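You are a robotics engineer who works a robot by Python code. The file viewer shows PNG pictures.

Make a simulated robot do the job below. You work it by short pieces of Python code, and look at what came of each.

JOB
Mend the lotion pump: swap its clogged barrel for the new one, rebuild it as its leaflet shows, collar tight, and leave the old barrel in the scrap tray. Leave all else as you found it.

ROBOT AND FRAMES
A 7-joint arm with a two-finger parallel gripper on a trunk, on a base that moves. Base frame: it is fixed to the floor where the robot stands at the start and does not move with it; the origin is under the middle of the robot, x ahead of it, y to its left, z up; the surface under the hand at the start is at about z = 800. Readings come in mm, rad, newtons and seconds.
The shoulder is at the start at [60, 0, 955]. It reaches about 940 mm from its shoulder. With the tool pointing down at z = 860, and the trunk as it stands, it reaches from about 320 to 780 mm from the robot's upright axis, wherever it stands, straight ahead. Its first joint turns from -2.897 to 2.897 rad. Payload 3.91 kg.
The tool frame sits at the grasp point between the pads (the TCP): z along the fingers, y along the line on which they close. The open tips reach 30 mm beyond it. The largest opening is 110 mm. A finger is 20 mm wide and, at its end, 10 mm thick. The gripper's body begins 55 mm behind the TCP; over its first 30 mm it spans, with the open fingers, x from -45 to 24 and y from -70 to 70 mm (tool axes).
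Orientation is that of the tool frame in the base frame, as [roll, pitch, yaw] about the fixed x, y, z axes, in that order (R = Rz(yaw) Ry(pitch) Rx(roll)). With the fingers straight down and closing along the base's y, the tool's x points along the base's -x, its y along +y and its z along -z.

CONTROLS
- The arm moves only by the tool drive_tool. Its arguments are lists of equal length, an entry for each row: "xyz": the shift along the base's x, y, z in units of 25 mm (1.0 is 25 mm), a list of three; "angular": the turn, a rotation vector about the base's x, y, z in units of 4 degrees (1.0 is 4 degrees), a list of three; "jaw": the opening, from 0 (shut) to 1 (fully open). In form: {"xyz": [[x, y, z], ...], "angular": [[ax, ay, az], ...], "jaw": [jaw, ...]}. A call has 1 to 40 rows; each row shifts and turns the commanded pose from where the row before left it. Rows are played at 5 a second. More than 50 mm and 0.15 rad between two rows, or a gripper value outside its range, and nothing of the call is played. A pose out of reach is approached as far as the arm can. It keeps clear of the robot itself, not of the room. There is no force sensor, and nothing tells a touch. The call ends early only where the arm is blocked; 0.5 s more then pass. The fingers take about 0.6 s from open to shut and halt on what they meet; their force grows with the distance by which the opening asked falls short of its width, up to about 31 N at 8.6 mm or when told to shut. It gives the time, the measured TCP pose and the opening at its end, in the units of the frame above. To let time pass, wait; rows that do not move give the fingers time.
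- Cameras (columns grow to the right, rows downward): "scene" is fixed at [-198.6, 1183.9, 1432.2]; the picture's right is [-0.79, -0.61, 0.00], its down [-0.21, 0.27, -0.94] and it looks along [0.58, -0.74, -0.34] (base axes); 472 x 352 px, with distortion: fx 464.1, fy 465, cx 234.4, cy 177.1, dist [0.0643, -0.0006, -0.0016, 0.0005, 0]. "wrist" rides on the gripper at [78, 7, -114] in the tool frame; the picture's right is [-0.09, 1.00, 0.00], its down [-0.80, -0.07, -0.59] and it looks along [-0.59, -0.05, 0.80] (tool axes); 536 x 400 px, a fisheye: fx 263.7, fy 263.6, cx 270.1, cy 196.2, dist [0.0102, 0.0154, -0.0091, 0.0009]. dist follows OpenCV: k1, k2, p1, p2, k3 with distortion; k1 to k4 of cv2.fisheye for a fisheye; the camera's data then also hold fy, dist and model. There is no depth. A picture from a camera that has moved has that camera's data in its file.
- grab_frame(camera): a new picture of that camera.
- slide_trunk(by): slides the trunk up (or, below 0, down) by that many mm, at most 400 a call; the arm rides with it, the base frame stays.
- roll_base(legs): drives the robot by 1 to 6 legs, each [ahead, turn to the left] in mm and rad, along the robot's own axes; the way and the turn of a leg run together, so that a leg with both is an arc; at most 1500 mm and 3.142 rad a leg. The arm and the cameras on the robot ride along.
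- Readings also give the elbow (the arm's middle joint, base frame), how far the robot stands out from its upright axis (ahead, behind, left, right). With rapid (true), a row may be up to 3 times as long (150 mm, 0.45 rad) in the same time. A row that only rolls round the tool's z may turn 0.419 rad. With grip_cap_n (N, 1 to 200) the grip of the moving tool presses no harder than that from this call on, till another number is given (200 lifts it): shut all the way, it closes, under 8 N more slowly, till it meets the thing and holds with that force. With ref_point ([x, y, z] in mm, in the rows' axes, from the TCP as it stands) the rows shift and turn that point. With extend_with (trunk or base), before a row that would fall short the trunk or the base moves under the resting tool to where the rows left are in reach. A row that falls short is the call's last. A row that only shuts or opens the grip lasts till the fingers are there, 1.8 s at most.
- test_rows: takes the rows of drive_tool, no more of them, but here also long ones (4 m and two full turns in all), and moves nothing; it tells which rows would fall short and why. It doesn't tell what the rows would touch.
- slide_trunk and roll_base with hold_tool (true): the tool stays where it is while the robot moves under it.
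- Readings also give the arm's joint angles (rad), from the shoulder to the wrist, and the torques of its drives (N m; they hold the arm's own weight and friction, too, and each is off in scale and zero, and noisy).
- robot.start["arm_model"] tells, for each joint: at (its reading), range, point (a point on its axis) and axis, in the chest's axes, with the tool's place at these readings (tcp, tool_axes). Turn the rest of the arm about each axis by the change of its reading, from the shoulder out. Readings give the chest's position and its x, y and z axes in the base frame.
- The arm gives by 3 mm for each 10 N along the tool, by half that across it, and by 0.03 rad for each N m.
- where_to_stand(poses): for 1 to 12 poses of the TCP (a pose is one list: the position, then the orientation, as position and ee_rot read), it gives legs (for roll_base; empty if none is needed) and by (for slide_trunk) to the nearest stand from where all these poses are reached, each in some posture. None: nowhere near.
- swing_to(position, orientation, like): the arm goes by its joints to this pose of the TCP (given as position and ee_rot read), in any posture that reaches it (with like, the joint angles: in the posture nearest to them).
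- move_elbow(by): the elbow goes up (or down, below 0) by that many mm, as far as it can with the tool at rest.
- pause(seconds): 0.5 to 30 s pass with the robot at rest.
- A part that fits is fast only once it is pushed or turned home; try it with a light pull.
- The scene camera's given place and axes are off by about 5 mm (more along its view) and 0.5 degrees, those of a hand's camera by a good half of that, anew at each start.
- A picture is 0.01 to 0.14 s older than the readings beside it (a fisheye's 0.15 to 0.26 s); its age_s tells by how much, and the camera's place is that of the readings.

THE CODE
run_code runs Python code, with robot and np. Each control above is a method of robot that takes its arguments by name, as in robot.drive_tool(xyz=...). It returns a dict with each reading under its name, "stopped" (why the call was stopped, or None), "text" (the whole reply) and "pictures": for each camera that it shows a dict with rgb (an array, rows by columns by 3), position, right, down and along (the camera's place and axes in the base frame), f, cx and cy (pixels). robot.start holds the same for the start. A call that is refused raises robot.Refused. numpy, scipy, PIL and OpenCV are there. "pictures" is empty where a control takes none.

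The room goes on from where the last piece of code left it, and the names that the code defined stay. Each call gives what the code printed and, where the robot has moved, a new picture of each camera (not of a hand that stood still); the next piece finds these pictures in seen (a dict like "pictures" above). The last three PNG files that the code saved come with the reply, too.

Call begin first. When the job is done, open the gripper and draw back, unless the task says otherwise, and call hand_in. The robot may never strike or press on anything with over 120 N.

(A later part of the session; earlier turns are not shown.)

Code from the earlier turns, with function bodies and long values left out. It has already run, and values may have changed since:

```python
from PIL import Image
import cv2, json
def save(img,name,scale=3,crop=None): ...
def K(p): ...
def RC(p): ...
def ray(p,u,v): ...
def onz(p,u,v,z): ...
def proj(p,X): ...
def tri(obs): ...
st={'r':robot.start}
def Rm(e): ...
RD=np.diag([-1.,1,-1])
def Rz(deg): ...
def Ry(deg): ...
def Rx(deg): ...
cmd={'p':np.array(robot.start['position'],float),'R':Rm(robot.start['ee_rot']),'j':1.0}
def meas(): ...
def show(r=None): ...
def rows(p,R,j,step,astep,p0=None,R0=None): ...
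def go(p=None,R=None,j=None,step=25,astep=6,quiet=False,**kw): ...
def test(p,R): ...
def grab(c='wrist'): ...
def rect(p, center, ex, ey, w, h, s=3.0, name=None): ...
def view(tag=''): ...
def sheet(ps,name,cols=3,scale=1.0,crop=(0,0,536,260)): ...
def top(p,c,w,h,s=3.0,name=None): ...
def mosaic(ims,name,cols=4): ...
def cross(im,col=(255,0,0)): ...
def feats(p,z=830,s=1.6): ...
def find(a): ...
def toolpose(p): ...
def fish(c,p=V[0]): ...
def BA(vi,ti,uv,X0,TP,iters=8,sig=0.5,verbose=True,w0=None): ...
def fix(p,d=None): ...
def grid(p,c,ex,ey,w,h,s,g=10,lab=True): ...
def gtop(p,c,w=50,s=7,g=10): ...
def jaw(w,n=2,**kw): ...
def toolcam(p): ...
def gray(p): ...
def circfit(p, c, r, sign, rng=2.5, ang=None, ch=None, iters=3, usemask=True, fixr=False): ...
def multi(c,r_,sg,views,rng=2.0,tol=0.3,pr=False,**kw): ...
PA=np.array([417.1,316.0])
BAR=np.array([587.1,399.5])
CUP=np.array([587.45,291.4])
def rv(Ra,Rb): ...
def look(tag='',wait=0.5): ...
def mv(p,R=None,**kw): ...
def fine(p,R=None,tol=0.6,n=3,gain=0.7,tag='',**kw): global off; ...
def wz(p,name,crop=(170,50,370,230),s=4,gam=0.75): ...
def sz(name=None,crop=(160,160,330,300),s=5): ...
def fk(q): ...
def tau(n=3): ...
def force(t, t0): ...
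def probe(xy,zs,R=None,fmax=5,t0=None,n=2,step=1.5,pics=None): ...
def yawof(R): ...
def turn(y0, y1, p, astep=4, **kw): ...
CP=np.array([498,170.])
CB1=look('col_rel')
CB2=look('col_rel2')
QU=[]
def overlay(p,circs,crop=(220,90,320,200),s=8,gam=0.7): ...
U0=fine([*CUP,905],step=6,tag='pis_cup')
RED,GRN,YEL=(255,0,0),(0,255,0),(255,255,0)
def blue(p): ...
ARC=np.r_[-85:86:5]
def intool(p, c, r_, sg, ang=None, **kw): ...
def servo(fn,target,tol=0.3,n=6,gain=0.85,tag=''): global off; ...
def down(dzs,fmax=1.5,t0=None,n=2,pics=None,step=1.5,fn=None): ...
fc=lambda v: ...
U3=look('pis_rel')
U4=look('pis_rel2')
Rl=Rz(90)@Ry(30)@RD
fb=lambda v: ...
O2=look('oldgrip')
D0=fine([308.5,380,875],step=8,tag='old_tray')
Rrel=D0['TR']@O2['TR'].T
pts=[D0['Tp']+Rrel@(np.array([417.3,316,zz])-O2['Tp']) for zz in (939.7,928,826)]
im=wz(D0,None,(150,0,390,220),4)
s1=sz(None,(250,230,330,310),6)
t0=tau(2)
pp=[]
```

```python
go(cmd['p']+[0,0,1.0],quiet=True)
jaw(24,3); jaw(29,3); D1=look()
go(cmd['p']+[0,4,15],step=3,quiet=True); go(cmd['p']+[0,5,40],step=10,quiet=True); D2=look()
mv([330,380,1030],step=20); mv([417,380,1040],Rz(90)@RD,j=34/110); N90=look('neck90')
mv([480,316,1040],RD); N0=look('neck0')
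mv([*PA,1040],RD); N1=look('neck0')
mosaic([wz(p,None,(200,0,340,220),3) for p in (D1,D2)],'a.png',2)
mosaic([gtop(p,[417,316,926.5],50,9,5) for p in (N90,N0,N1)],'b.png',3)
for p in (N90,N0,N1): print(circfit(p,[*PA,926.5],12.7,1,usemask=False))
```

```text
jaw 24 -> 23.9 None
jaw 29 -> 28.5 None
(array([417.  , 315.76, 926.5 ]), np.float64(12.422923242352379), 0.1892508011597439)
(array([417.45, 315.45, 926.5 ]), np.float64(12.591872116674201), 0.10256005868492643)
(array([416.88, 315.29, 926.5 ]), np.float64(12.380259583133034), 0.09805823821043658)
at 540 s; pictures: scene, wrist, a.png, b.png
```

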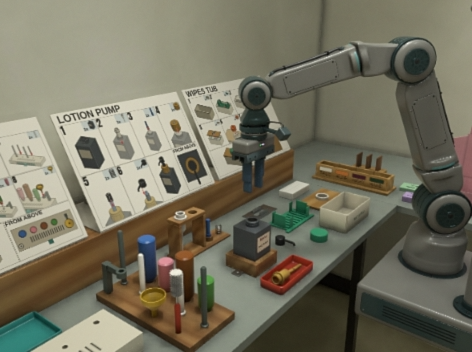

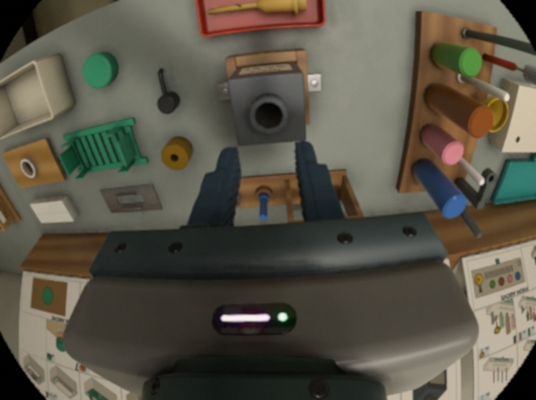

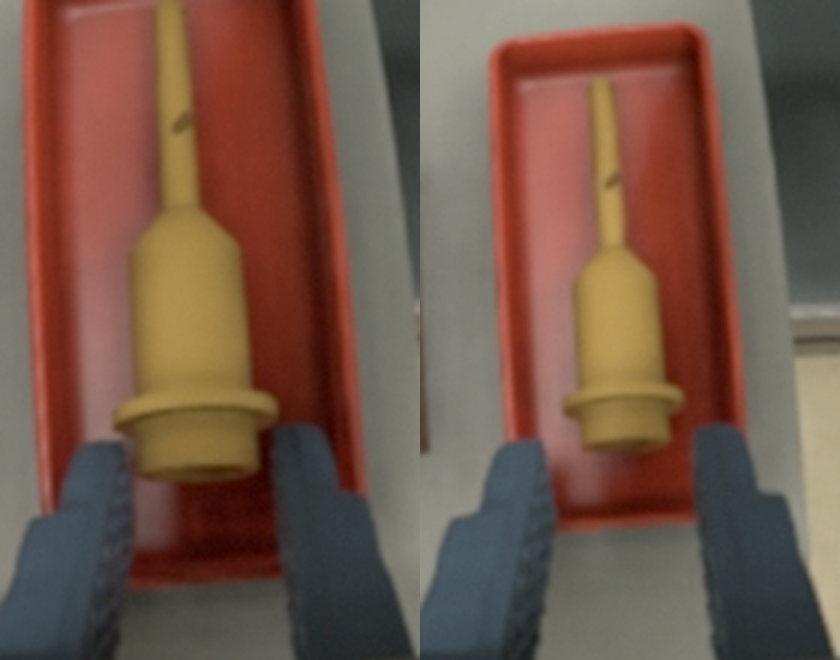

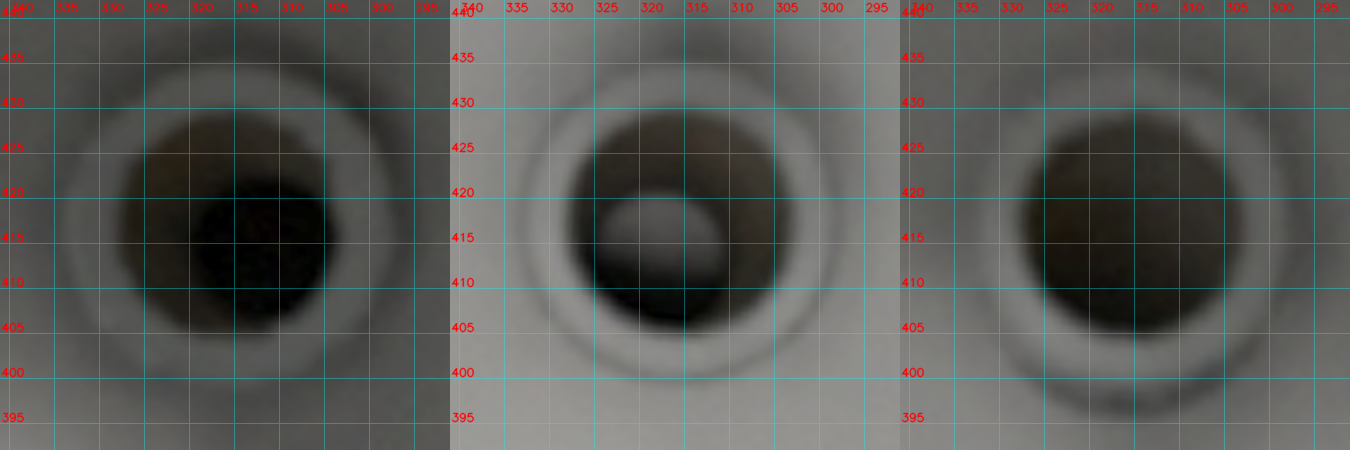

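```python
test([*BAR,1080],RD)
print(st['r']['text'])
```

```text
every row is in reach
clock: 539.9
position: [416.4, 314.6, 1038.3]
ee_rot: [3.141, 0.0, 3.137]
grip_width: 34.1
joint angles: [-0.634, 0.251, 0.11, 1.625, -0.028, 1.269, 0.754]
joint torques: [-0.02, -10.48, 0.39, -7.24, 0.11, 0.09, -0.02]
elbow: [165.1, 81.7, 1313.9]
trunk travel left (down, up): [-400.0, 210.0]
robot x, y, heading: [-0.8, -2.0, -0.002]
stands out: [472.0, 250.0, 371.0, 258.0]
chest position: [0.9, -0.1, 954.6]
chest axes: [[1.0, 0.0, 0.0], [0.0, 1.0, -0.0002], [0.0, 0.0002, 1.0]]
at 540 s; pictures: scene, wrist
```

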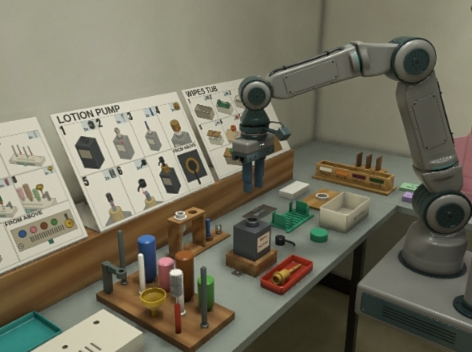

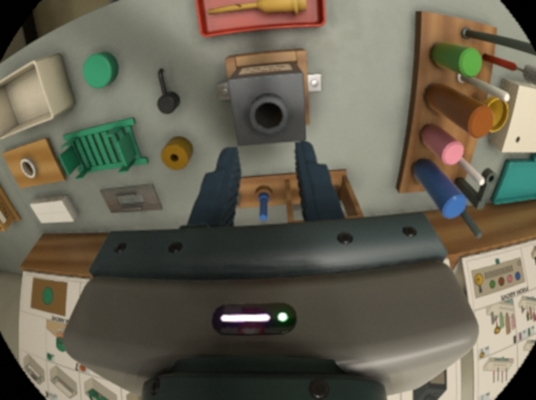

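```python
r=robot.slide_trunk(by=100); st['r']=r; print(r['text']); cmd['p']=cmd['p']+[0,0,100]
v=look(); print(v['Tp']-cmd['p'])
mv([*BAR,1040],RD,step=20); mv([*BAR,990],step=12)
fbar=lambda v:intool(v,[*BAR,925.5],8.4,1)
E0=fine([*BAR,975],step=6,tag='newbar0'); print(fbar(E0))
go(cmd['p']+[0,0,-15],step=4,quiet=True)
E1=servo(fbar,[-0.4,0.1])
wz(E1,'a.png',(200,80,340,220),6);
```

```text
clock: 541.7
position: [416.9, 314.9, 1139.0]
ee_rot: [-3.14, -0.002, 3.137]
grip_width: 34.1
joint angles: [-0.658, 0.251, 0.08, 1.627, -0.019, 1.267, 0.747]
joint torques: [0.32, -11.15, 0.19, -7.24, 0.16, 0.09, -0.04]
elbow: [162.7, 81.2, 1410.7]
trunk travel left (down, up): [-500.0, 110.0]
robot x, y, heading: [-0.8, -2.0, -0.002]
stands out: [472.0, 250.0, 372.0, 258.0]
chest position: [0.3, 0.7, 1054.6]
chest axes: [[1.0, 0.0, 0.0], [0.0, 1.0, -0.0003], [0.0, 0.0003, 1.0]]
[-0.25 -4.28 -2.38]
  fine err [-0.92  0.71 -1.14] rot [-0.    0.04 -0.34]
  fine err [-0.57 -0.45 -0.08] rot [-0.02  0.07 -0.32]
(array([ -0.04,   0.3 , -49.42]), np.float64(8.53), 0.19)
  servo (array([  1.12,   1.28, -34.81]), np.float64(9.15), 0.29) e [1.52 1.18] Tp [587.5  397.85 960.31]
  servo (array([ -2.3 ,   0.33, -34.48]), np.float64(8.51), 0.09) e [-1.9   0.23] Tp [589.13 398.86 959.98]
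  servo (array([ -0.61,  -0.16, -34.13]), np.float64(8.77), 0.29) e [-0.21 -0.26] Tp [587.77 400.5  959.63]
at 552 s; pictures: scene, wrist, a.png
```

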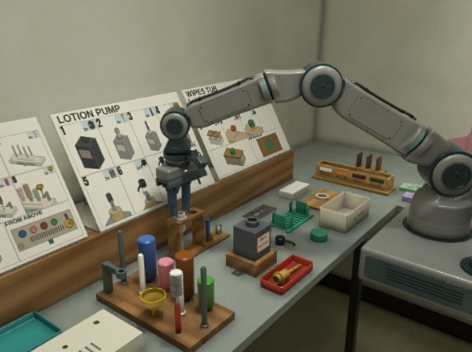

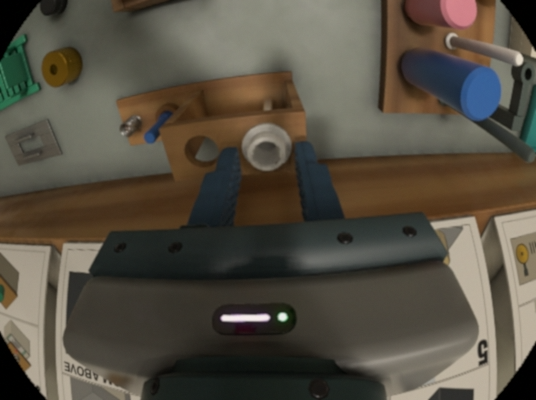

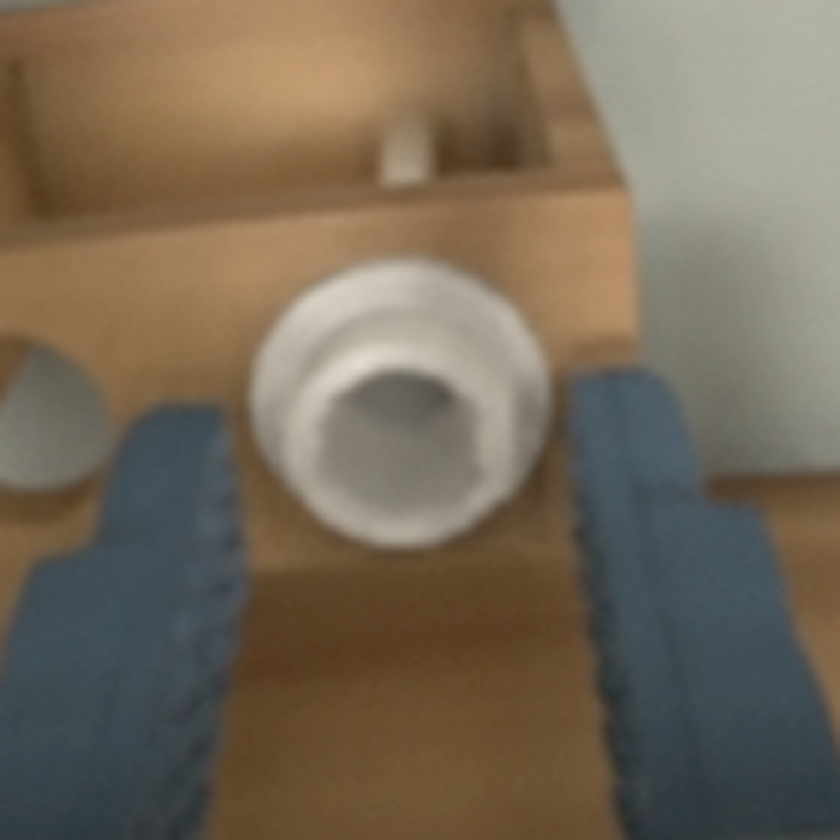

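```python
jaw(28,2); t0=tau(3)
v=down([7,4,1.5,1,1,1,1,1],fmax=1.0,t0=t0,step=2.5)
go(cmd['p']+[0,0,1.3],quiet=True); E2=look(); print(E2['Tp'],force(tau(2),t0))
jaw(0,6); E3=look('newgrip'); t1=tau(2); print(E3['Tp'],force(t1,t0))
EU=[];ss=[];t0=t1
for dz in (3,7,15,20,30,30,25):
    go(cmd['p']+[0,0,dz],step=min(dz/2,5),quiet=True); t=tau(1); v=look('newup',wait=0); EU.append(v); f=force(t,t0); print(v['Tp'],f,v['w']); t0=t if dz>10 else t0
    ss.append(sz(None,(150,150,220,260),4))
    if f[2]<-4 or v['w']<20: break
mosaic([wz(p,None,(210,60,330,200),3) for p in [E3]+EU],'a.png',4); mosaic(ss,'b.png',4)
```

```text
jaw 28 -> 27.7 None
  at [587.27 400.32 952.34] F [0. 0. 0.] w 27.7 
  at [587.96 399.66 947.77] F [-0.   0.  -0.1] w 27.7 
  at [587.44 398.32 947.04] F [-0.1 -0.   0.2] w 27.7 
  at [587.49 398.5  946.92] F [0.3 0.  1.9] w 27.7 
[587.54 398.57 946.94] [ 0.01 -0.08  0.45]
jaw 0 -> 23.0 None
[587.54 398.83 946.94] [-0.12  0.12  0.59]
[587.   398.99 950.51] [ 0.15  0.01 -0.63] 23.0
[587.23 399.53 957.41] [ 0.08 -0.23 -0.33] 23.0
[587.14 399.51 973.13] [-0.03 -0.11 -0.68] 23.0
[586.83 399.33 993.14] [ 0.1  -0.14 -0.06] 23.0
[ 587.87  400.7  1022.16] [-0.16  0.19  0.46] 23.0
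[ 586.97  399.91 1052.4 ] [ 0.16 -0.08  0.37] 23.0
[ 586.36  400.13 1076.89] [-0.1  -0.09 -0.45] 23.0
at 578 s; pictures: scene, wrist, a.png, b.png
```

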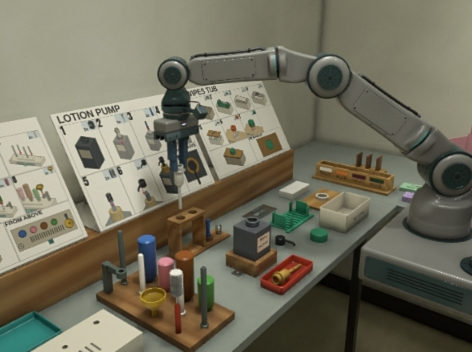

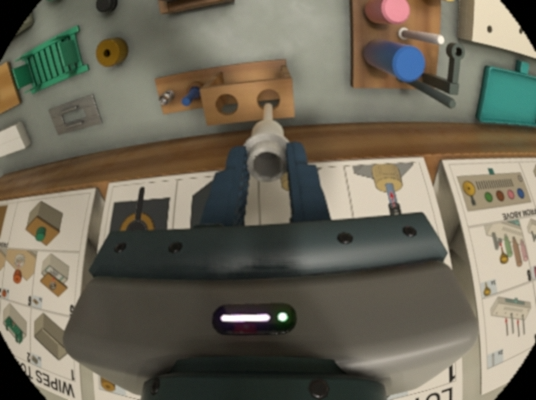

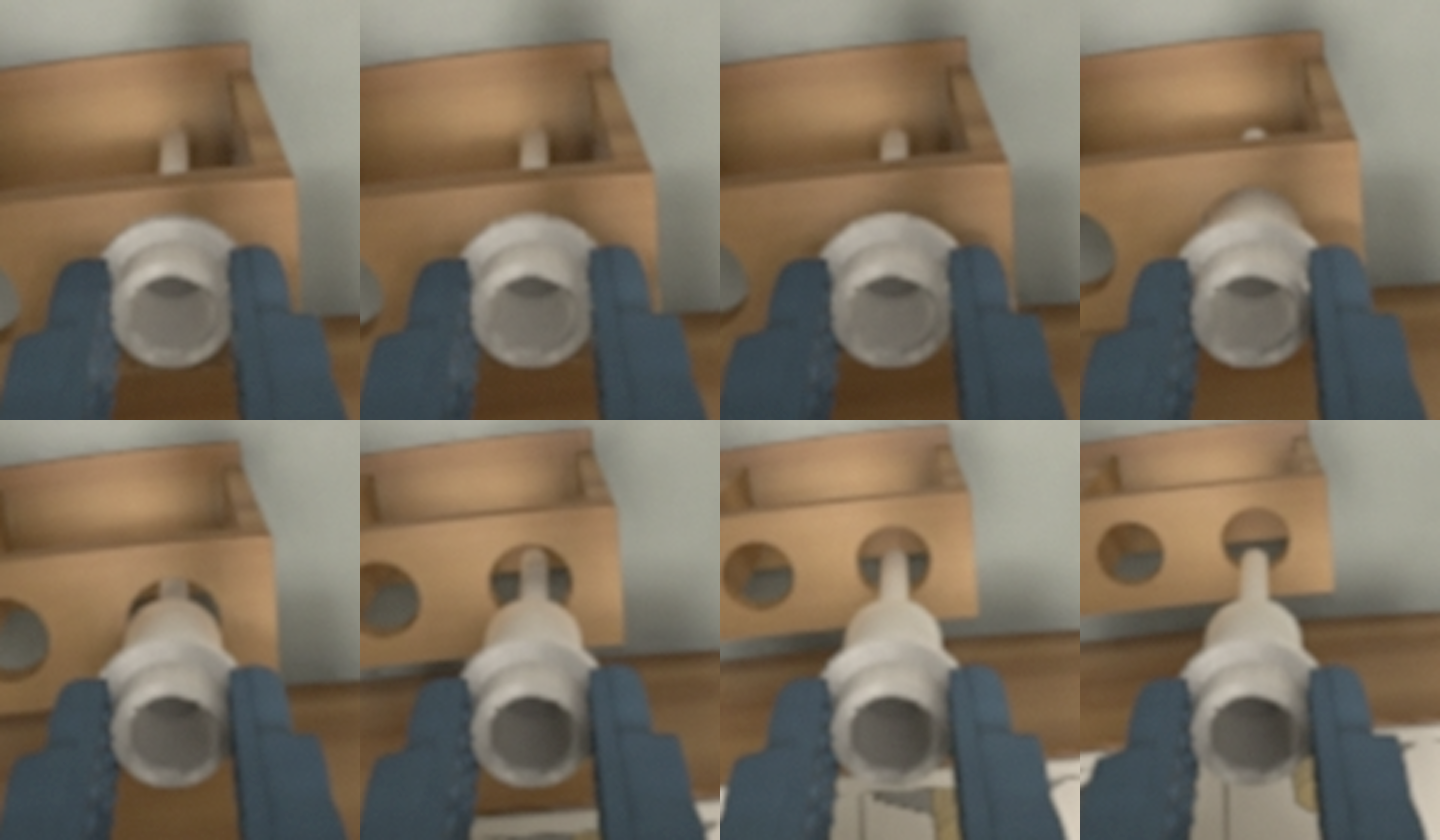

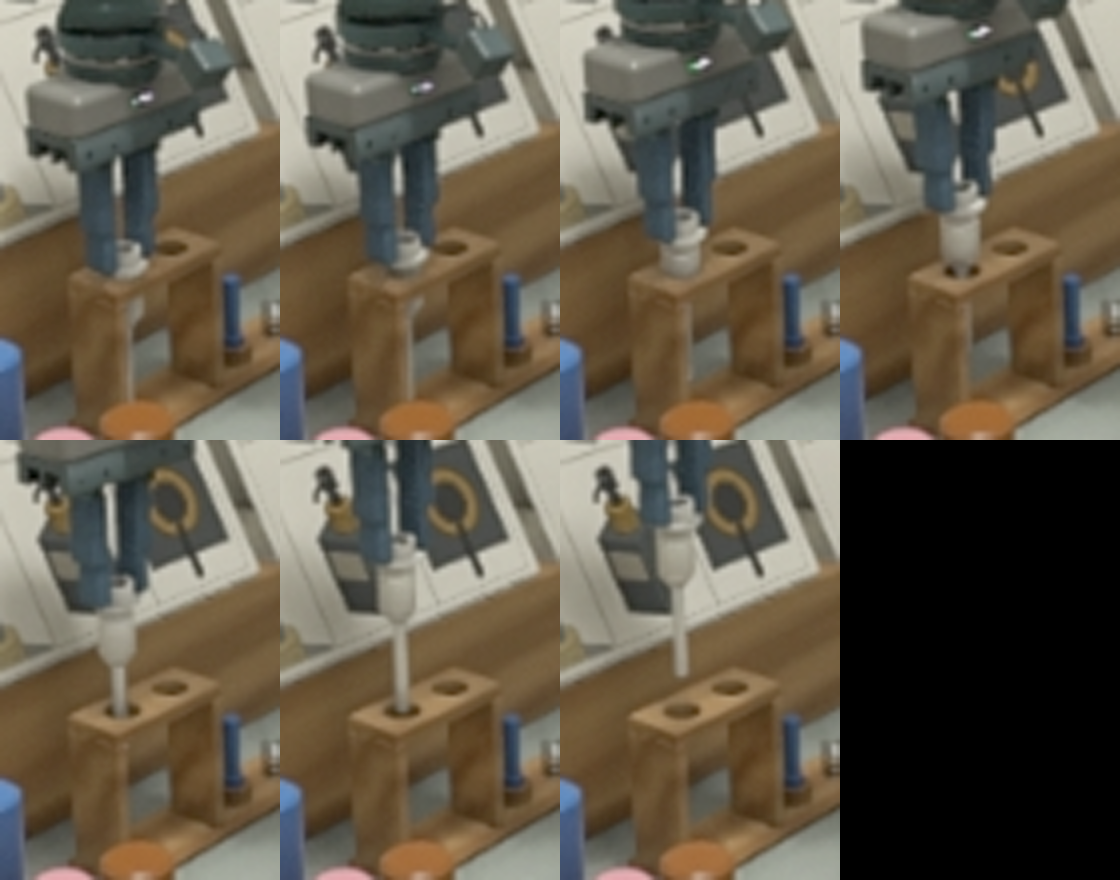

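```python
go(cmd['p']+[-10,-5,18],step=8,quiet=True)
mv([417.3,315.6,1095],step=15)
F0=fine([417.3,315.6,1078],step=6,tag='new_over')
fneck=lambda v:intool(v,[*PA,927],12.5,1,np.r_[60:301:5])
print(fneck(F0))
tc=toolcam(F0); print('bore',circfit(tc,[0.4,0,20.5],8.4,1,usemask=False))
wz(F0,'a.png',(220,70,320,200),7); sz('b.png',(215,140,295,260),6);
```

```text
fine err [ 0.56 -1.62 -0.31] rot [ 0.03  0.05 -0.3 ]
  fine err [-0.1  -0.16  0.38] rot [-0.03  0.05 -0.31]
(array([   0.61,    0.4 , -151.38]), np.float64(12.46), 0.1)
bore (array([ 0.5 ,  0.47, 20.5 ]), np.float64(8.418359174192753), 0.10435211277341673)
at 584 s; pictures: scene, wrist, a.png, b.png
```

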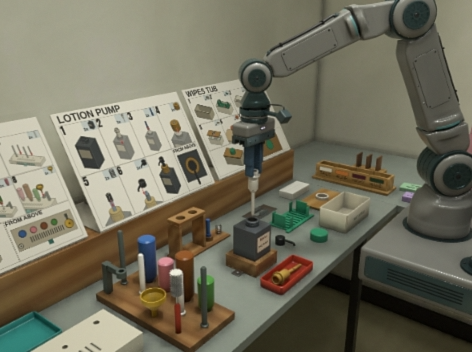

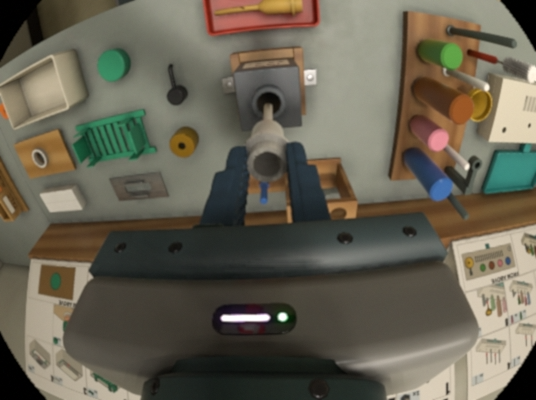

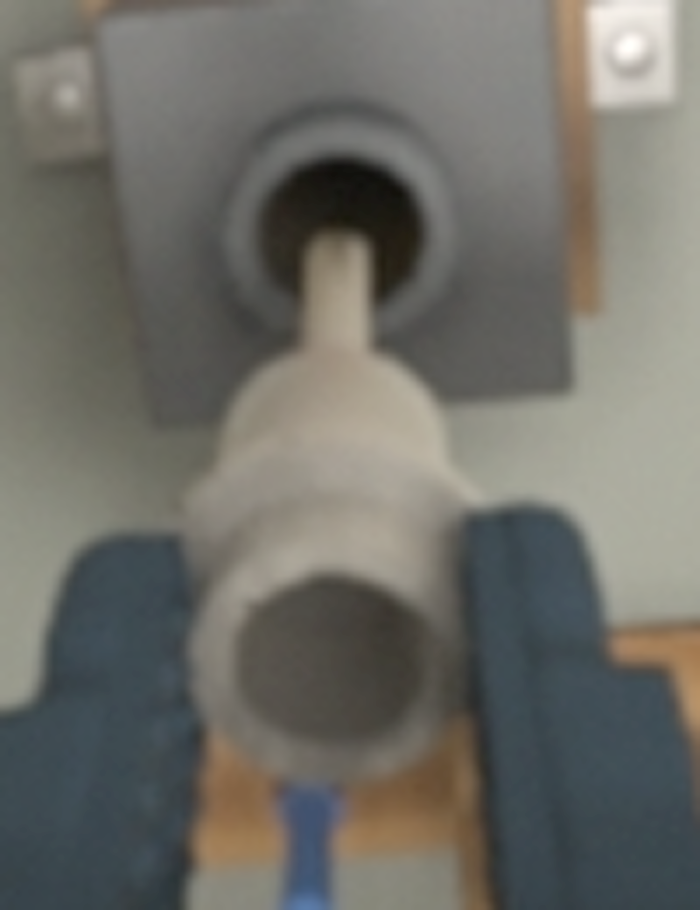

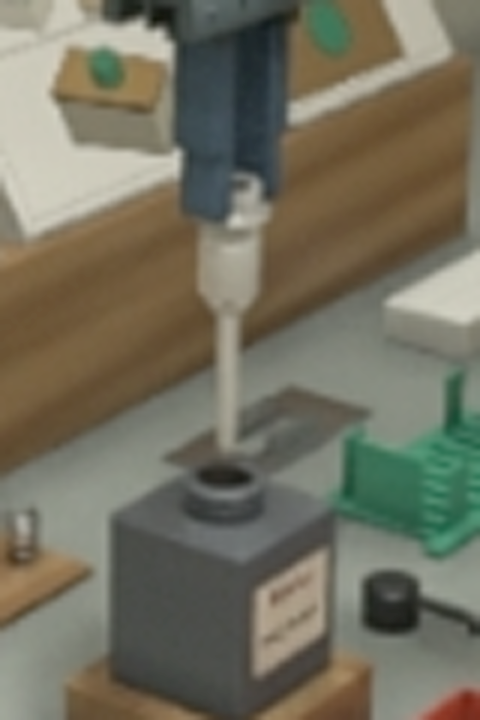

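```python
go(cmd['p']+[0.5,0,-20],step=4,quiet=True); go(cmd['p']+[0,0,-45],step=6,quiet=True)
fneck=lambda v:intool(v,[*PA,927],12.45,1,np.r_[110:251:5],rng=1.8,fixr=True)
F1=servo(fneck,[-0.5,0.4])
pp=[F1]
t0=tau(3)
v=down([8,5,4,4,6,8,8,5],fmax=1.5,t0=t0,pics=pp,step=2)
mosaic([wz(p,None,(220,80,320,200),4) for p in pp[::2]],'a.png',5)
```

```text
servo (array([ -1.4 ,   0.24, -87.16]), np.float64(12.45), 0.12) e [-0.9  -0.16] Tp [ 418.99  315.58 1014.16]
  servo (array([ -0.72,   0.48, -86.49]), np.float64(12.45), 0.1) e [-0.22  0.08] Tp [ 417.63  315.15 1013.49]
  at [ 417.24  315.64 1004.92] F [ 0.1  0.2 -0.2] w 23.0 
  at [ 417.67  314.65 1000.04] F [ 0.2  0.1 -0.4] w 23.0 
  at [416.09 314.72 996.61] F [0.1 0.1 0.1] w 23.0 
  at [417.47 315.09 992.91] F [ 0.1  0.2 -0.2] w 23.0 
  at [417.61 313.65 986.34] F [ 0.1  0.1 -0.3] w 23.0 
  at [417.2  315.78 978.38] F [ 0.3  0.3 -0.3] w 23.0 
  at [417.79 314.56 970.92] F [-0.3  1.1 -0.2] w 23.0 
  at [417.73 314.91 964.65] F [ 0.3  0.2 -0.3] w 23.0
at 606 s; pictures: scene, wrist, a.png
```

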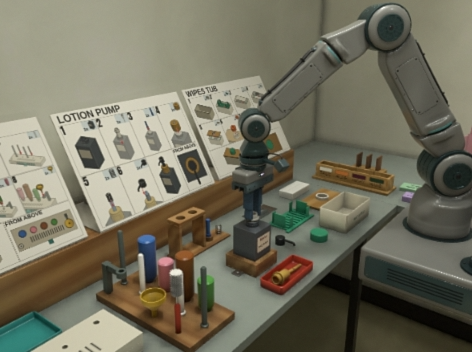

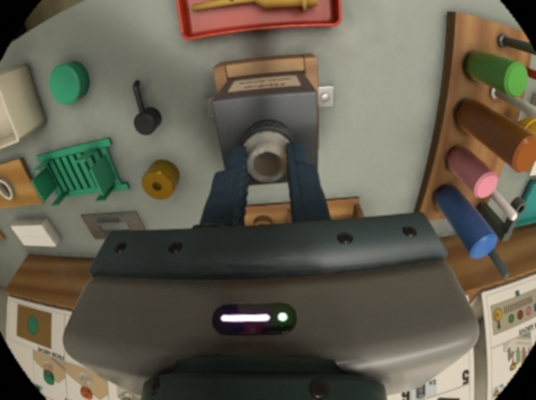

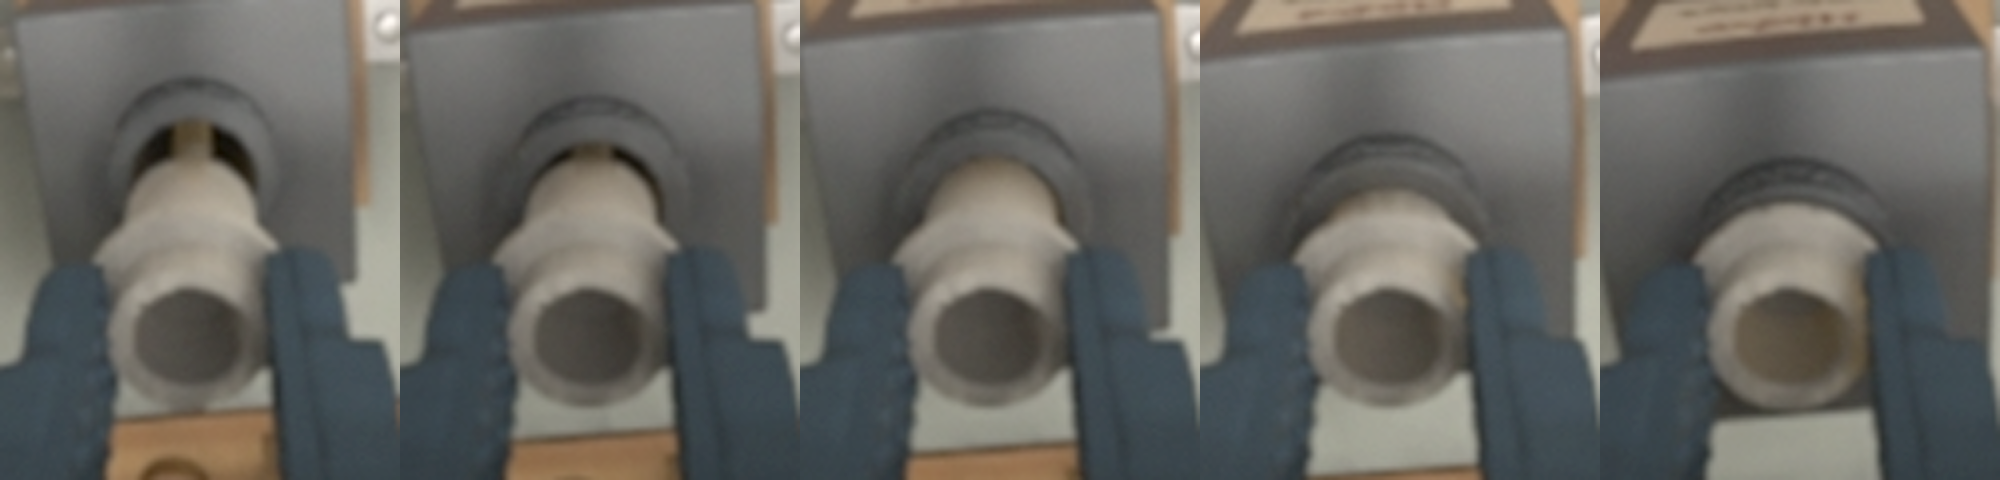

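```python
go(cmd['p']+[-0.3,0.6,0],quiet=True)
v=down([2,1,1,1,1,1,1,1],fmax=3.5,t0=t0,step=1)
go(cmd['p']+[0,0,1.2],quiet=True)
jaw(25,3); jaw(32,3); F2=look('new_rel')
go(cmd['p']+[0,0,25],step=5,quiet=True); F3=look('new_rel2')
go(cmd['p']+[0,0,50],step=10,quiet=True); F4=look('new_rel3')
go(cmd['p']+[60,0,0],step=15,quiet=True); F5=look('new_rel4')
for p in (F2,F3,F4,F5): print(circfit(p,[*PA,939.7],8.4,1,usemask=False))
mosaic([wz(p,None,(220,80,320,200),4) for p in (F2,F3,F4)],'a.png',3); sz('b.png',(215,170,295,280),6);
```

```text
at [416.57 317.23 962.55] F [ 0.6  0.3 -0.2] w 23.0 
  at [417.56 316.33 961.75] F [ 0.7  0.1 -0.4] w 23.0 
  at [417.78 316.16 962.05] F [ 0.5  0.2 -0.1] w 23.0 
  at [418.39 316.12 961.34] F [0.6 0.2 0.8] w 23.0 
  at [418.4  316.11 961.34] F [0.4 0.  3.7] w 23.0 
jaw 25 -> 31.4 None
jaw 32 -> 32.3 None
(array([418.07, 316.66, 939.7 ]), np.float64(8.456217105293947), 0.09033270005830124)
(array([418.15, 316.23, 939.7 ]), np.float64(8.517973481112103), 0.10829411987343177)
(array([417.46, 315.48, 939.7 ]), np.float64(8.435757111746323), 0.10555165862269061)
(array([416.81, 316.19, 939.7 ]), np.float64(8.591046926519917), 0.10415114657770984)
at 622 s; pictures: scene, wrist, a.png, b.png
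```

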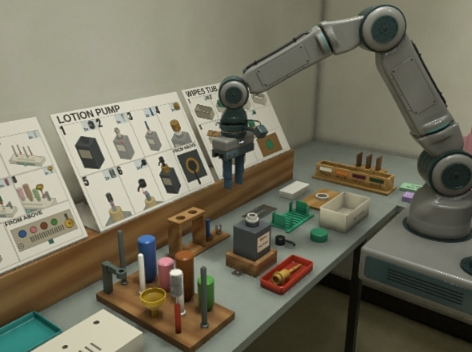

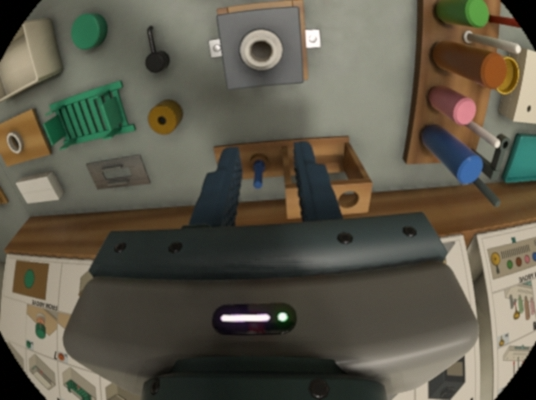

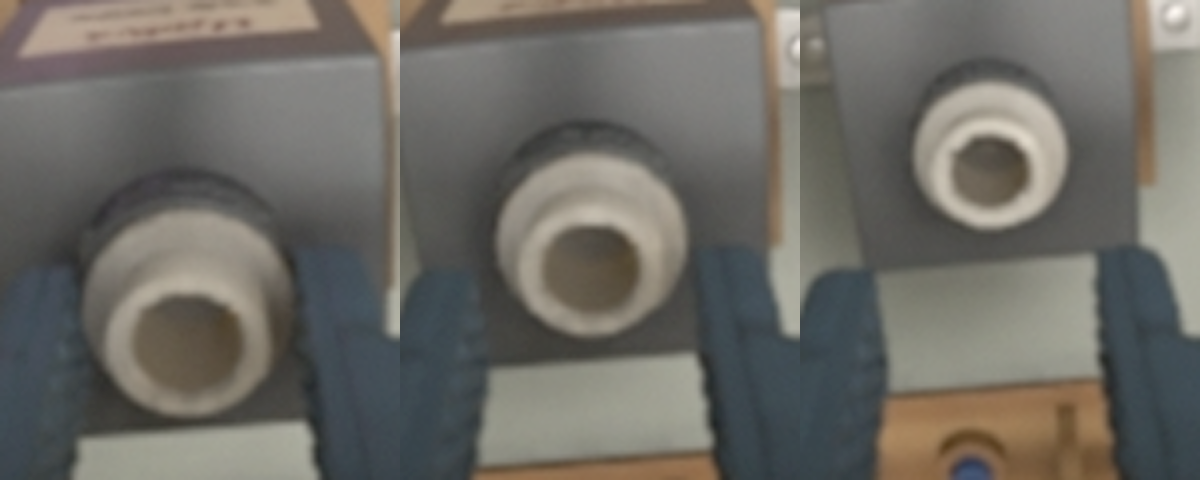

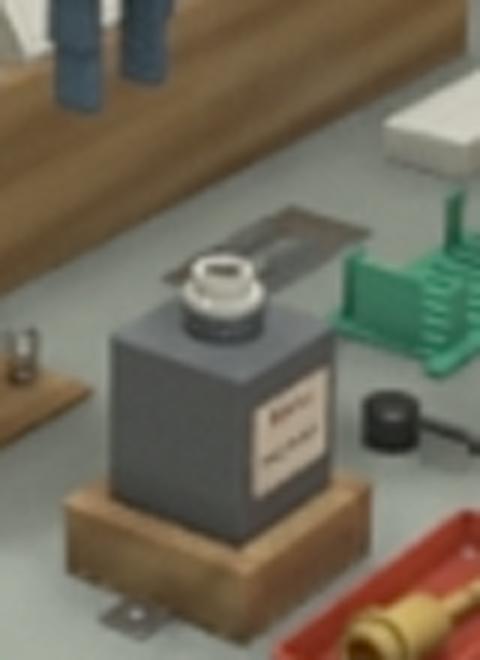

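```python
mv([*CUP,1020],RD,step=20,j=22/110); mv([*CUP,930],step=15)
K0=fine([CUP[0]+0.6,CUP[1],910],step=6,tag='pis_pick')
ftop=lambda v:intool(v,[587.7,291.4,869],5.6,-1,ch=blue(v),ang=np.r_[-110:111:5],rng=2)
print(ftop(K0),ftop(U4),U4['Tp'],ftop(U3),U3['Tp'])
go(cmd['p']+[0,0,-20],step=4,quiet=True); K1=look(); print(ftop(K1),K1['Tp'])
mosaic([wz(p,None,(220,90,320,200),5) for p in (K0,K1)],'a.png',2)
```

```text
fine err [ 0.42 -0.25 -0.78] rot [-0.09 -0.01 -0.28]
(array([ -1.17,   0.77, -40.22]), np.float64(5.82), 0.09) (array([ -1.05,   0.26, -40.62]), np.float64(5.74), 0.09) [588.15 292.57 909.62] (array([-1.35,  0.96, -6.1 ]), np.float64(5.69), 0.08) [589.18 291.22 875.1 ]
(array([ -1.42,   0.3 , -21.35]), np.float64(5.72), 0.0) [588.97 291.42 890.35]
at 628 s; pictures: scene, wrist, a.png
```

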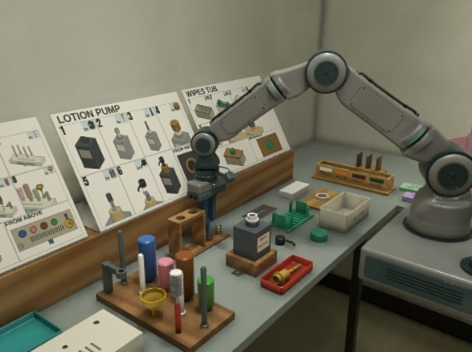

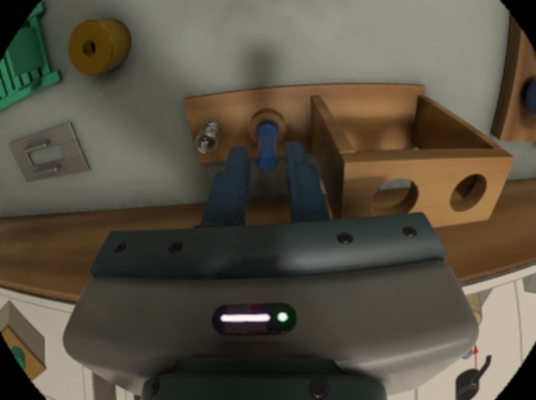

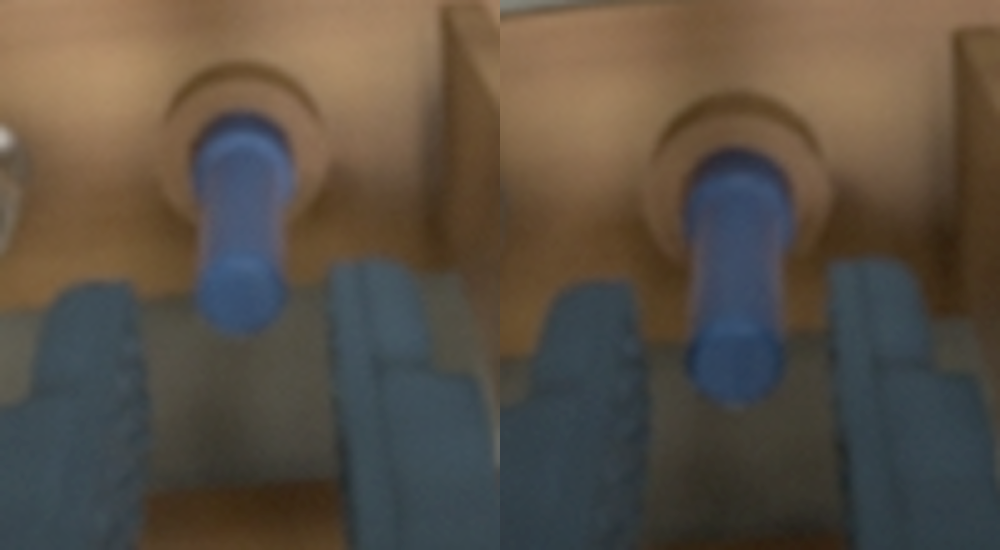

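```python
go(cmd['p']+[-0.2,0,-14.5],step=3,quiet=True)
K2=servo(ftop,[-1.2,0.3],tol=0.45,n=4)
t0=tau(2); jaw(16,3); jaw(0,7,grip_cap_n=20); K3=look('pisgrip2'); print(K3['Tp'],force(tau(2),t0))
for dz in (4,10):
    go(cmd['p']+[0,0,dz],step=2,quiet=True); print(force(tau(1),t0))
go(cmd['p']+[0,0,30],step=6,quiet=True); go(cmd['p']+[0,0,125],step=20,quiet=True)
mv([418,316,1050],step=15); K4=fine([418,316,1030],step=5,tag='pis_over')
fbore=lambda v:intool(v,[*PA,940.8],8.45,1,np.r_[110:251:5],rng=1.8,fixr=True)
for p in (QU[-2],U0,K4): print('foot',circfit(toolcam(p),[0.5,0,69],7.8,-1,rng=2,ang=ARC,ch=blue(p),usemask=False,fixr=True))
print(fbore(K4))
mosaic([wz(p,None,(220,90,320,200),6) for p in (QU[-2],K4)],'a.png',2)
```

```text
servo (array([-2.04,  0.6 , -6.16]), np.float64(5.69), 0.1) e [-0.84  0.3 ] Tp [589.36 291.44 875.16]
  servo (array([-0.81,  0.34, -6.01]), np.float64(5.67), 0.03) e [0.39 0.04] Tp [588.01 292.38 875.01]
jaw 16 -> 16.2 None
jaw 0 -> 10.7 None
[588.17 292.78 875.39] [-0.02 -0.13  0.08]
[-0.24 -0.15  0.06]
[-0.06  0.12  0.15]
  fine err [ 0.34 -0.09 -0.31] rot [-0.14  0.17 -0.24]
foot (array([ 0.62,  0.25, 69.  ]), np.float64(7.8), 0.0982676404288299)
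foot (array([ 0.56,  0.22, 69.  ]), np.float64(7.8), 0.09440008551113864)
foot (array([-0.43,  0.39, 69.  ]), np.float64(7.8), 0.11197691185211156)
(array([ -2.16,   1.1 , -88.89]), np.float64(8.45), 0.09)
at 647 s; pictures: scene, wrist, a.png
```

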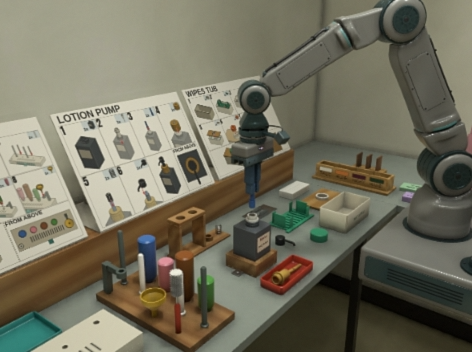

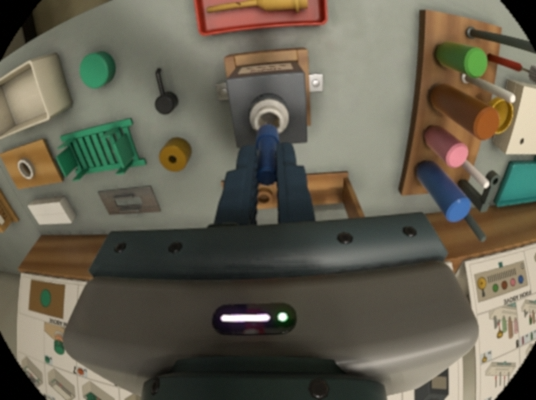

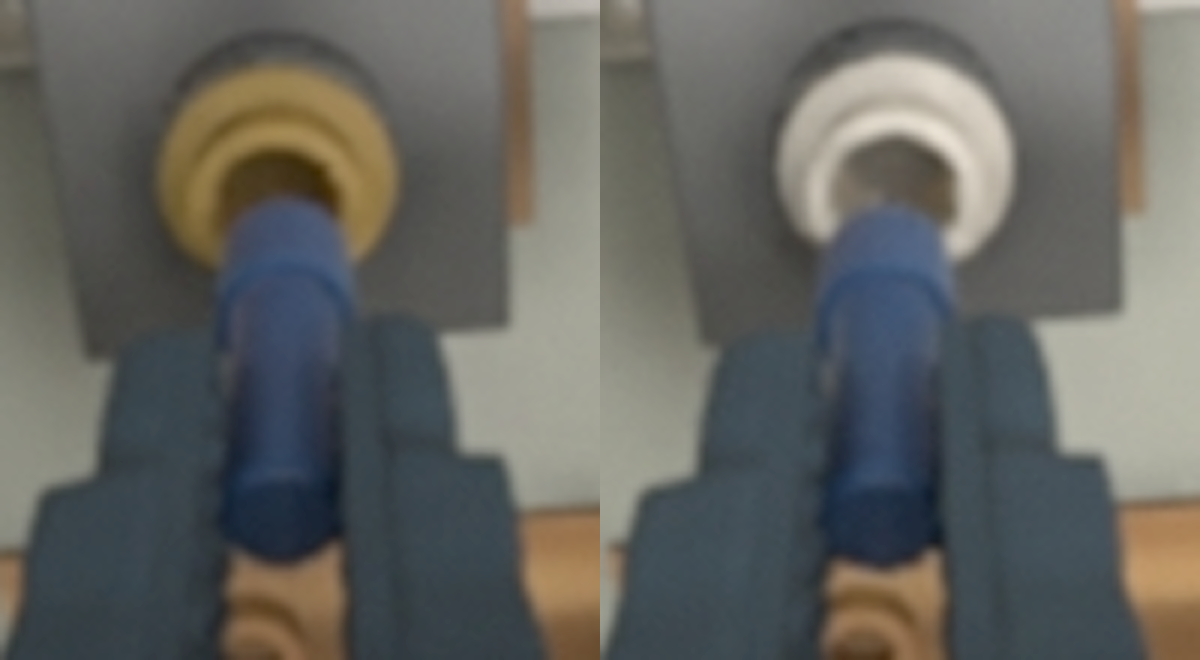

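```python
go(cmd['p']+[-1.6,0.7,-11],step=3,quiet=True)
fbore=lambda v:intool(v,[*PA,940.8],8.45,1,np.r_[120:241:5],rng=1.6,fixr=True)
K5=servo(fbore,[-0.3,0.3],tol=0.3)
pp=[K5]; t0=tau(3)
v=down([3,2,1.5,1.5,1.5,2,3,4,4],fmax=1.2,t0=t0,pics=pp)
mosaic([wz(p,None,(230,100,310,180),5) for p in pp],'a.png',4)
```

```text
servo (array([ -0.88,  -0.04, -79.41]), np.float64(8.45), 0.08) e [-0.58 -0.34] Tp [ 417.33  316.04 1020.21]
  servo (array([ -0.14,   0.42, -79.01]), np.float64(8.45), 0.1) e [0.16 0.12] Tp [ 417.27  315.75 1019.81]
  at [ 416.91  315.89 1017.17] F [ 0.1  0.1 -0.2] w 10.7 
  at [ 417.23  316.72 1014.96] F [ 0.1 -0.  -0.3] w 10.7 
  at [ 416.57  315.25 1013.55] F [ 0.1 -0.1 -0. ] w 10.7 
  at [ 416.16  315.4  1012.59] F [0.  0.  0.1] w 10.7 
  at [ 417.09  316.57 1010.78] F [-0.   0.  -0.1] w 10.7 
  at [ 417.26  315.26 1008.51] F [-0.  -0.   0.2] w 10.7 
  at [ 415.91  315.8  1006.68] F [ 0.   0.  -0.2] w 10.7 
  at [ 416.55  316.04 1000.81] F [0.2 0.1 0.1] w 10.7 
  at [418.5  315.37 998.  ] F [ 0.2  0.2 -0.1] w 10.7
at 666 s; pictures: scene, wrist, a.png
```

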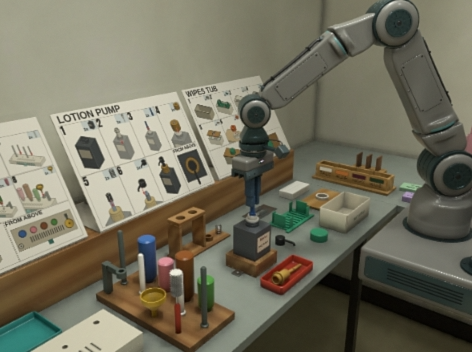

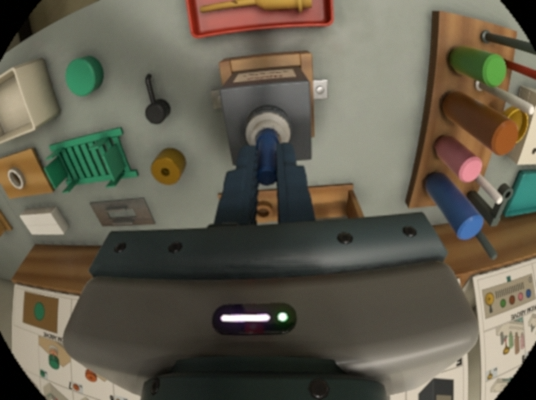

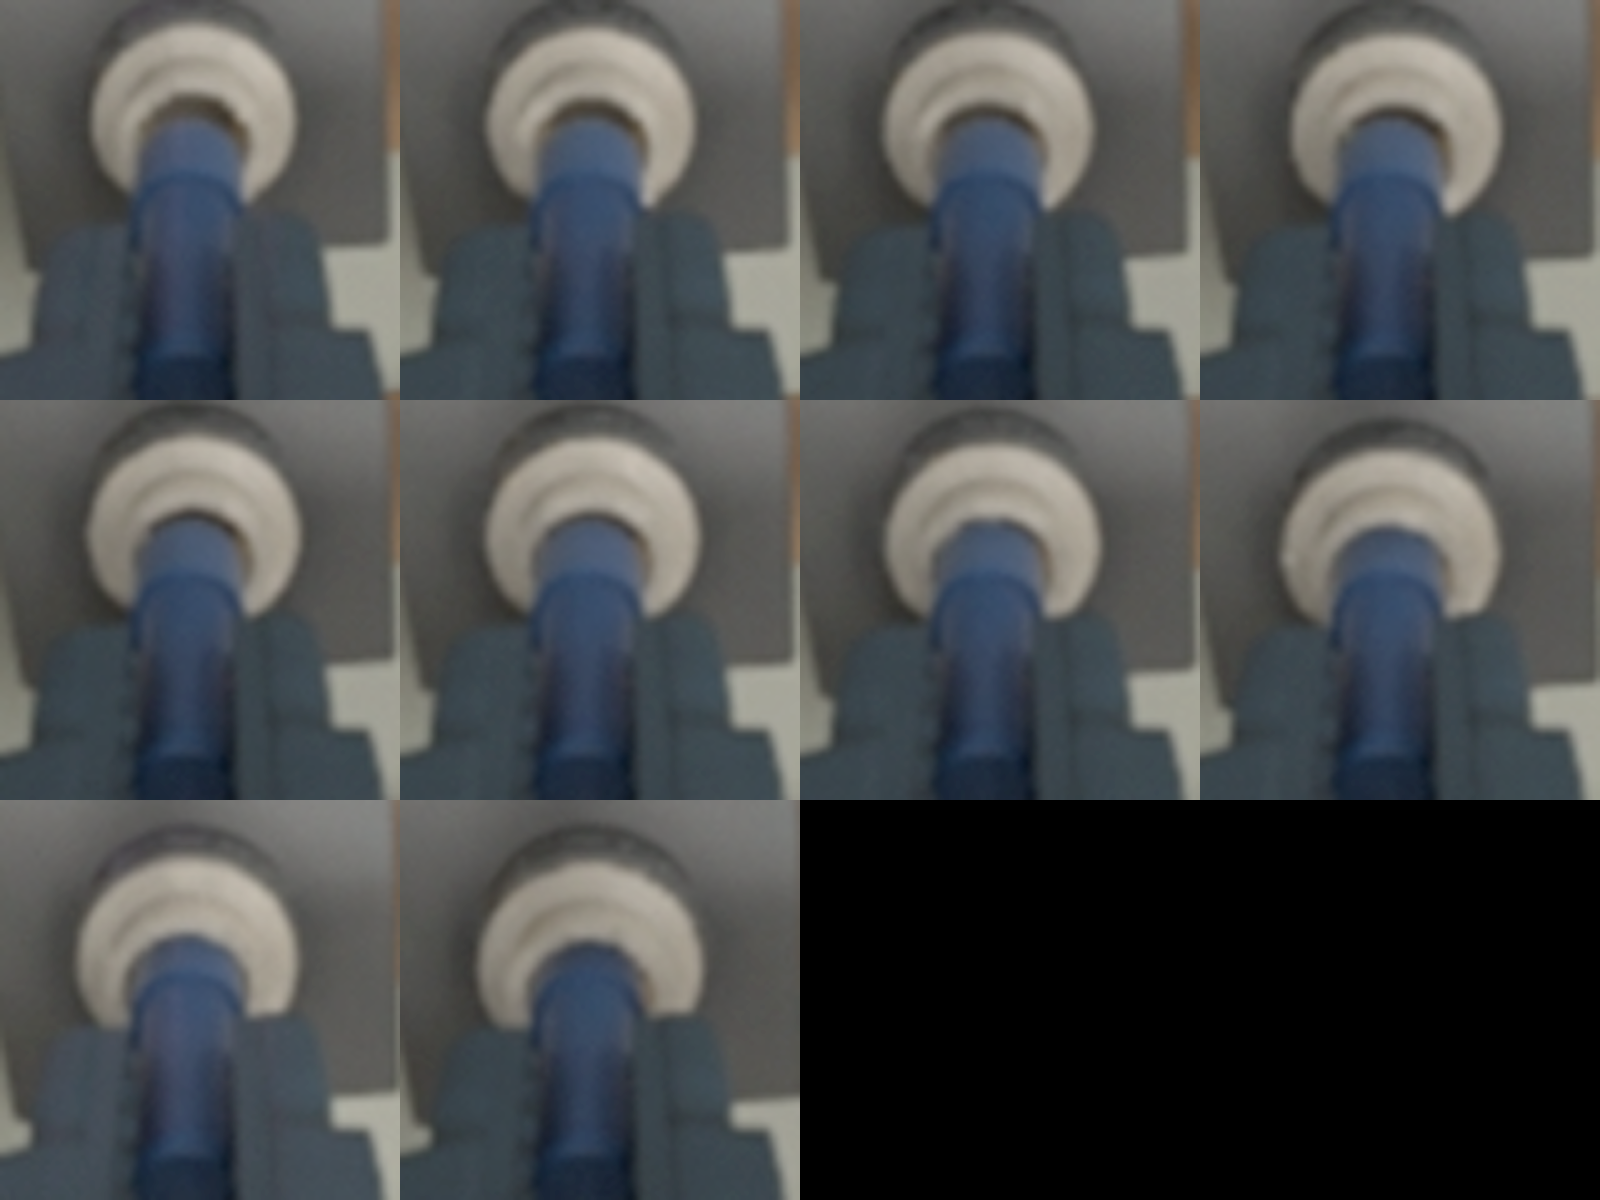

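```python
pp=[]
v=down([4,3,1.5,1,1,1,1,1],fmax=2.0,t0=t0,pics=pp,step=1.5)
```

```text
at [417.62 316.42 993.72] F [ 0.2  0.2 -0.1] w 10.7 
  at [417.86 316.36 990.35] F [ 0.3  0.2 -0.2] w 10.7 
  at [417.1  316.24 988.68] F [ 0.2  0.1 -0. ] w 10.7 
  at [417.57 316.6  988.69] F [ 0.2  0.3 -0.2] w 10.7 
  at [416.6  316.19 987.54] F [ 0.1 -0.   0.4] w 10.7 
  at [416.46 315.9  987.09] F [ 0.3 -0.1  2.2] w 10.7
at 676 s; pictures: scene, wrist
```

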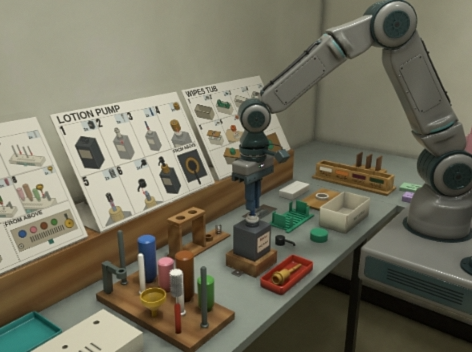

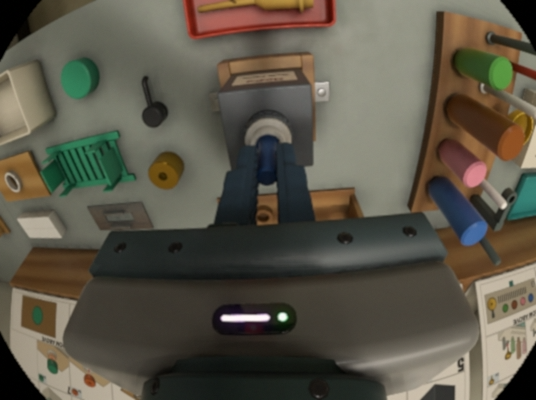

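```python
go(cmd['p']+[0,0,0.8],quiet=True); jaw(15,3); jaw(24,3); M0=look('pis_rel')
go(cmd['p']+[0,0,35],step=5,quiet=True); M1=look('stem')
go(cmd['p']+[60,0,5],step=12,quiet=True); M2=look('stem')
def stem(v,z=980.5,ang=None): return circfit(v,[417,316,z],5.6,-1,ch=blue(v),ang=np.r_[-110:111:5] if ang is None else ang,rng=2,usemask=False)
for p in (M0,M1,M2): print(stem(p))
print('bore',circfit(M2,[*PA,930],16.3,-1,usemask=False))
mosaic([gtop(p,[417,316,980.5],40,10,5) for p in (M0,M1,M2)],'a.png',3)
mv([*CP,1020],RD,step=20,j=56/110); mv([*CP,890],step=20,grip_cap_n=200)
J0=fine([*CP,870],step=6,tag='col_pick')
def yel(p):
    a=p['rgb'].astype(np.float32); return (a[...,0]-a[...,2])/255
fcol=lambda v:intool(v,[*CP,829],21,-1,np.r_[-100:101:5],ch=yel(v))
fhole=lambda v:intool(v,[*CP,829],6.3,1,ch=yel(v),rng=2)
for p in (CB1,CB2,J0): print(fcol(p),fhole(p),p['Tp'])
wz(J0,'b.png',(200,80,340,220),5);
```

```text
jaw 15 -> 14.8 None
jaw 24 -> 23.6 None
(array([416.29, 316.35, 980.5 ]), np.float64(5.453367542231355), 0.08210477857677943)
(array([415.55, 315.94, 980.5 ]), np.float64(5.795260749308853), 0.08049056439009909)
(array([416.93, 315.68, 980.5 ]), np.float64(5.814452762866724), 0.09355922360035684)
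bore (array([417.5 , 315.63, 930.  ]), np.float64(16.670156468324908), 0.015110241171615855)
  fine err [ 0.96  0.08 -0.03] rot [-0.21  0.16 -0.23]
  fine err [0.29 0.2  1.06] rot [-0.2   0.2  -0.23]
  fine err [0.29 0.25 1.06] rot [-0.2   0.2  -0.23]
  last err [-0.01 -0.6  -0.95]
(array([-0.7 , -0.02, -4.9 ]), np.float64(21.31), 0.01) (array([-0.08, -0.19, -4.9 ]), np.float64(6.34), 0.09) [498.06 170.33 833.9 ]
(array([  0.37,  -0.37, -61.51]), np.float64(21.12), 0.09) (array([  0.62,  -0.4 , -61.51]), np.float64(6.01), 0.1) [496.81 171.29 890.51]
(array([ -1.23,   1.4 , -40.05]), np.float64(21.08), 0.1) (array([ -1.01,   1.23, -40.05]), np.float64(6.0), 0.08) [497.99 169.4  869.05]
at 692 s; pictures: scene, wrist, a.png, b.png
```

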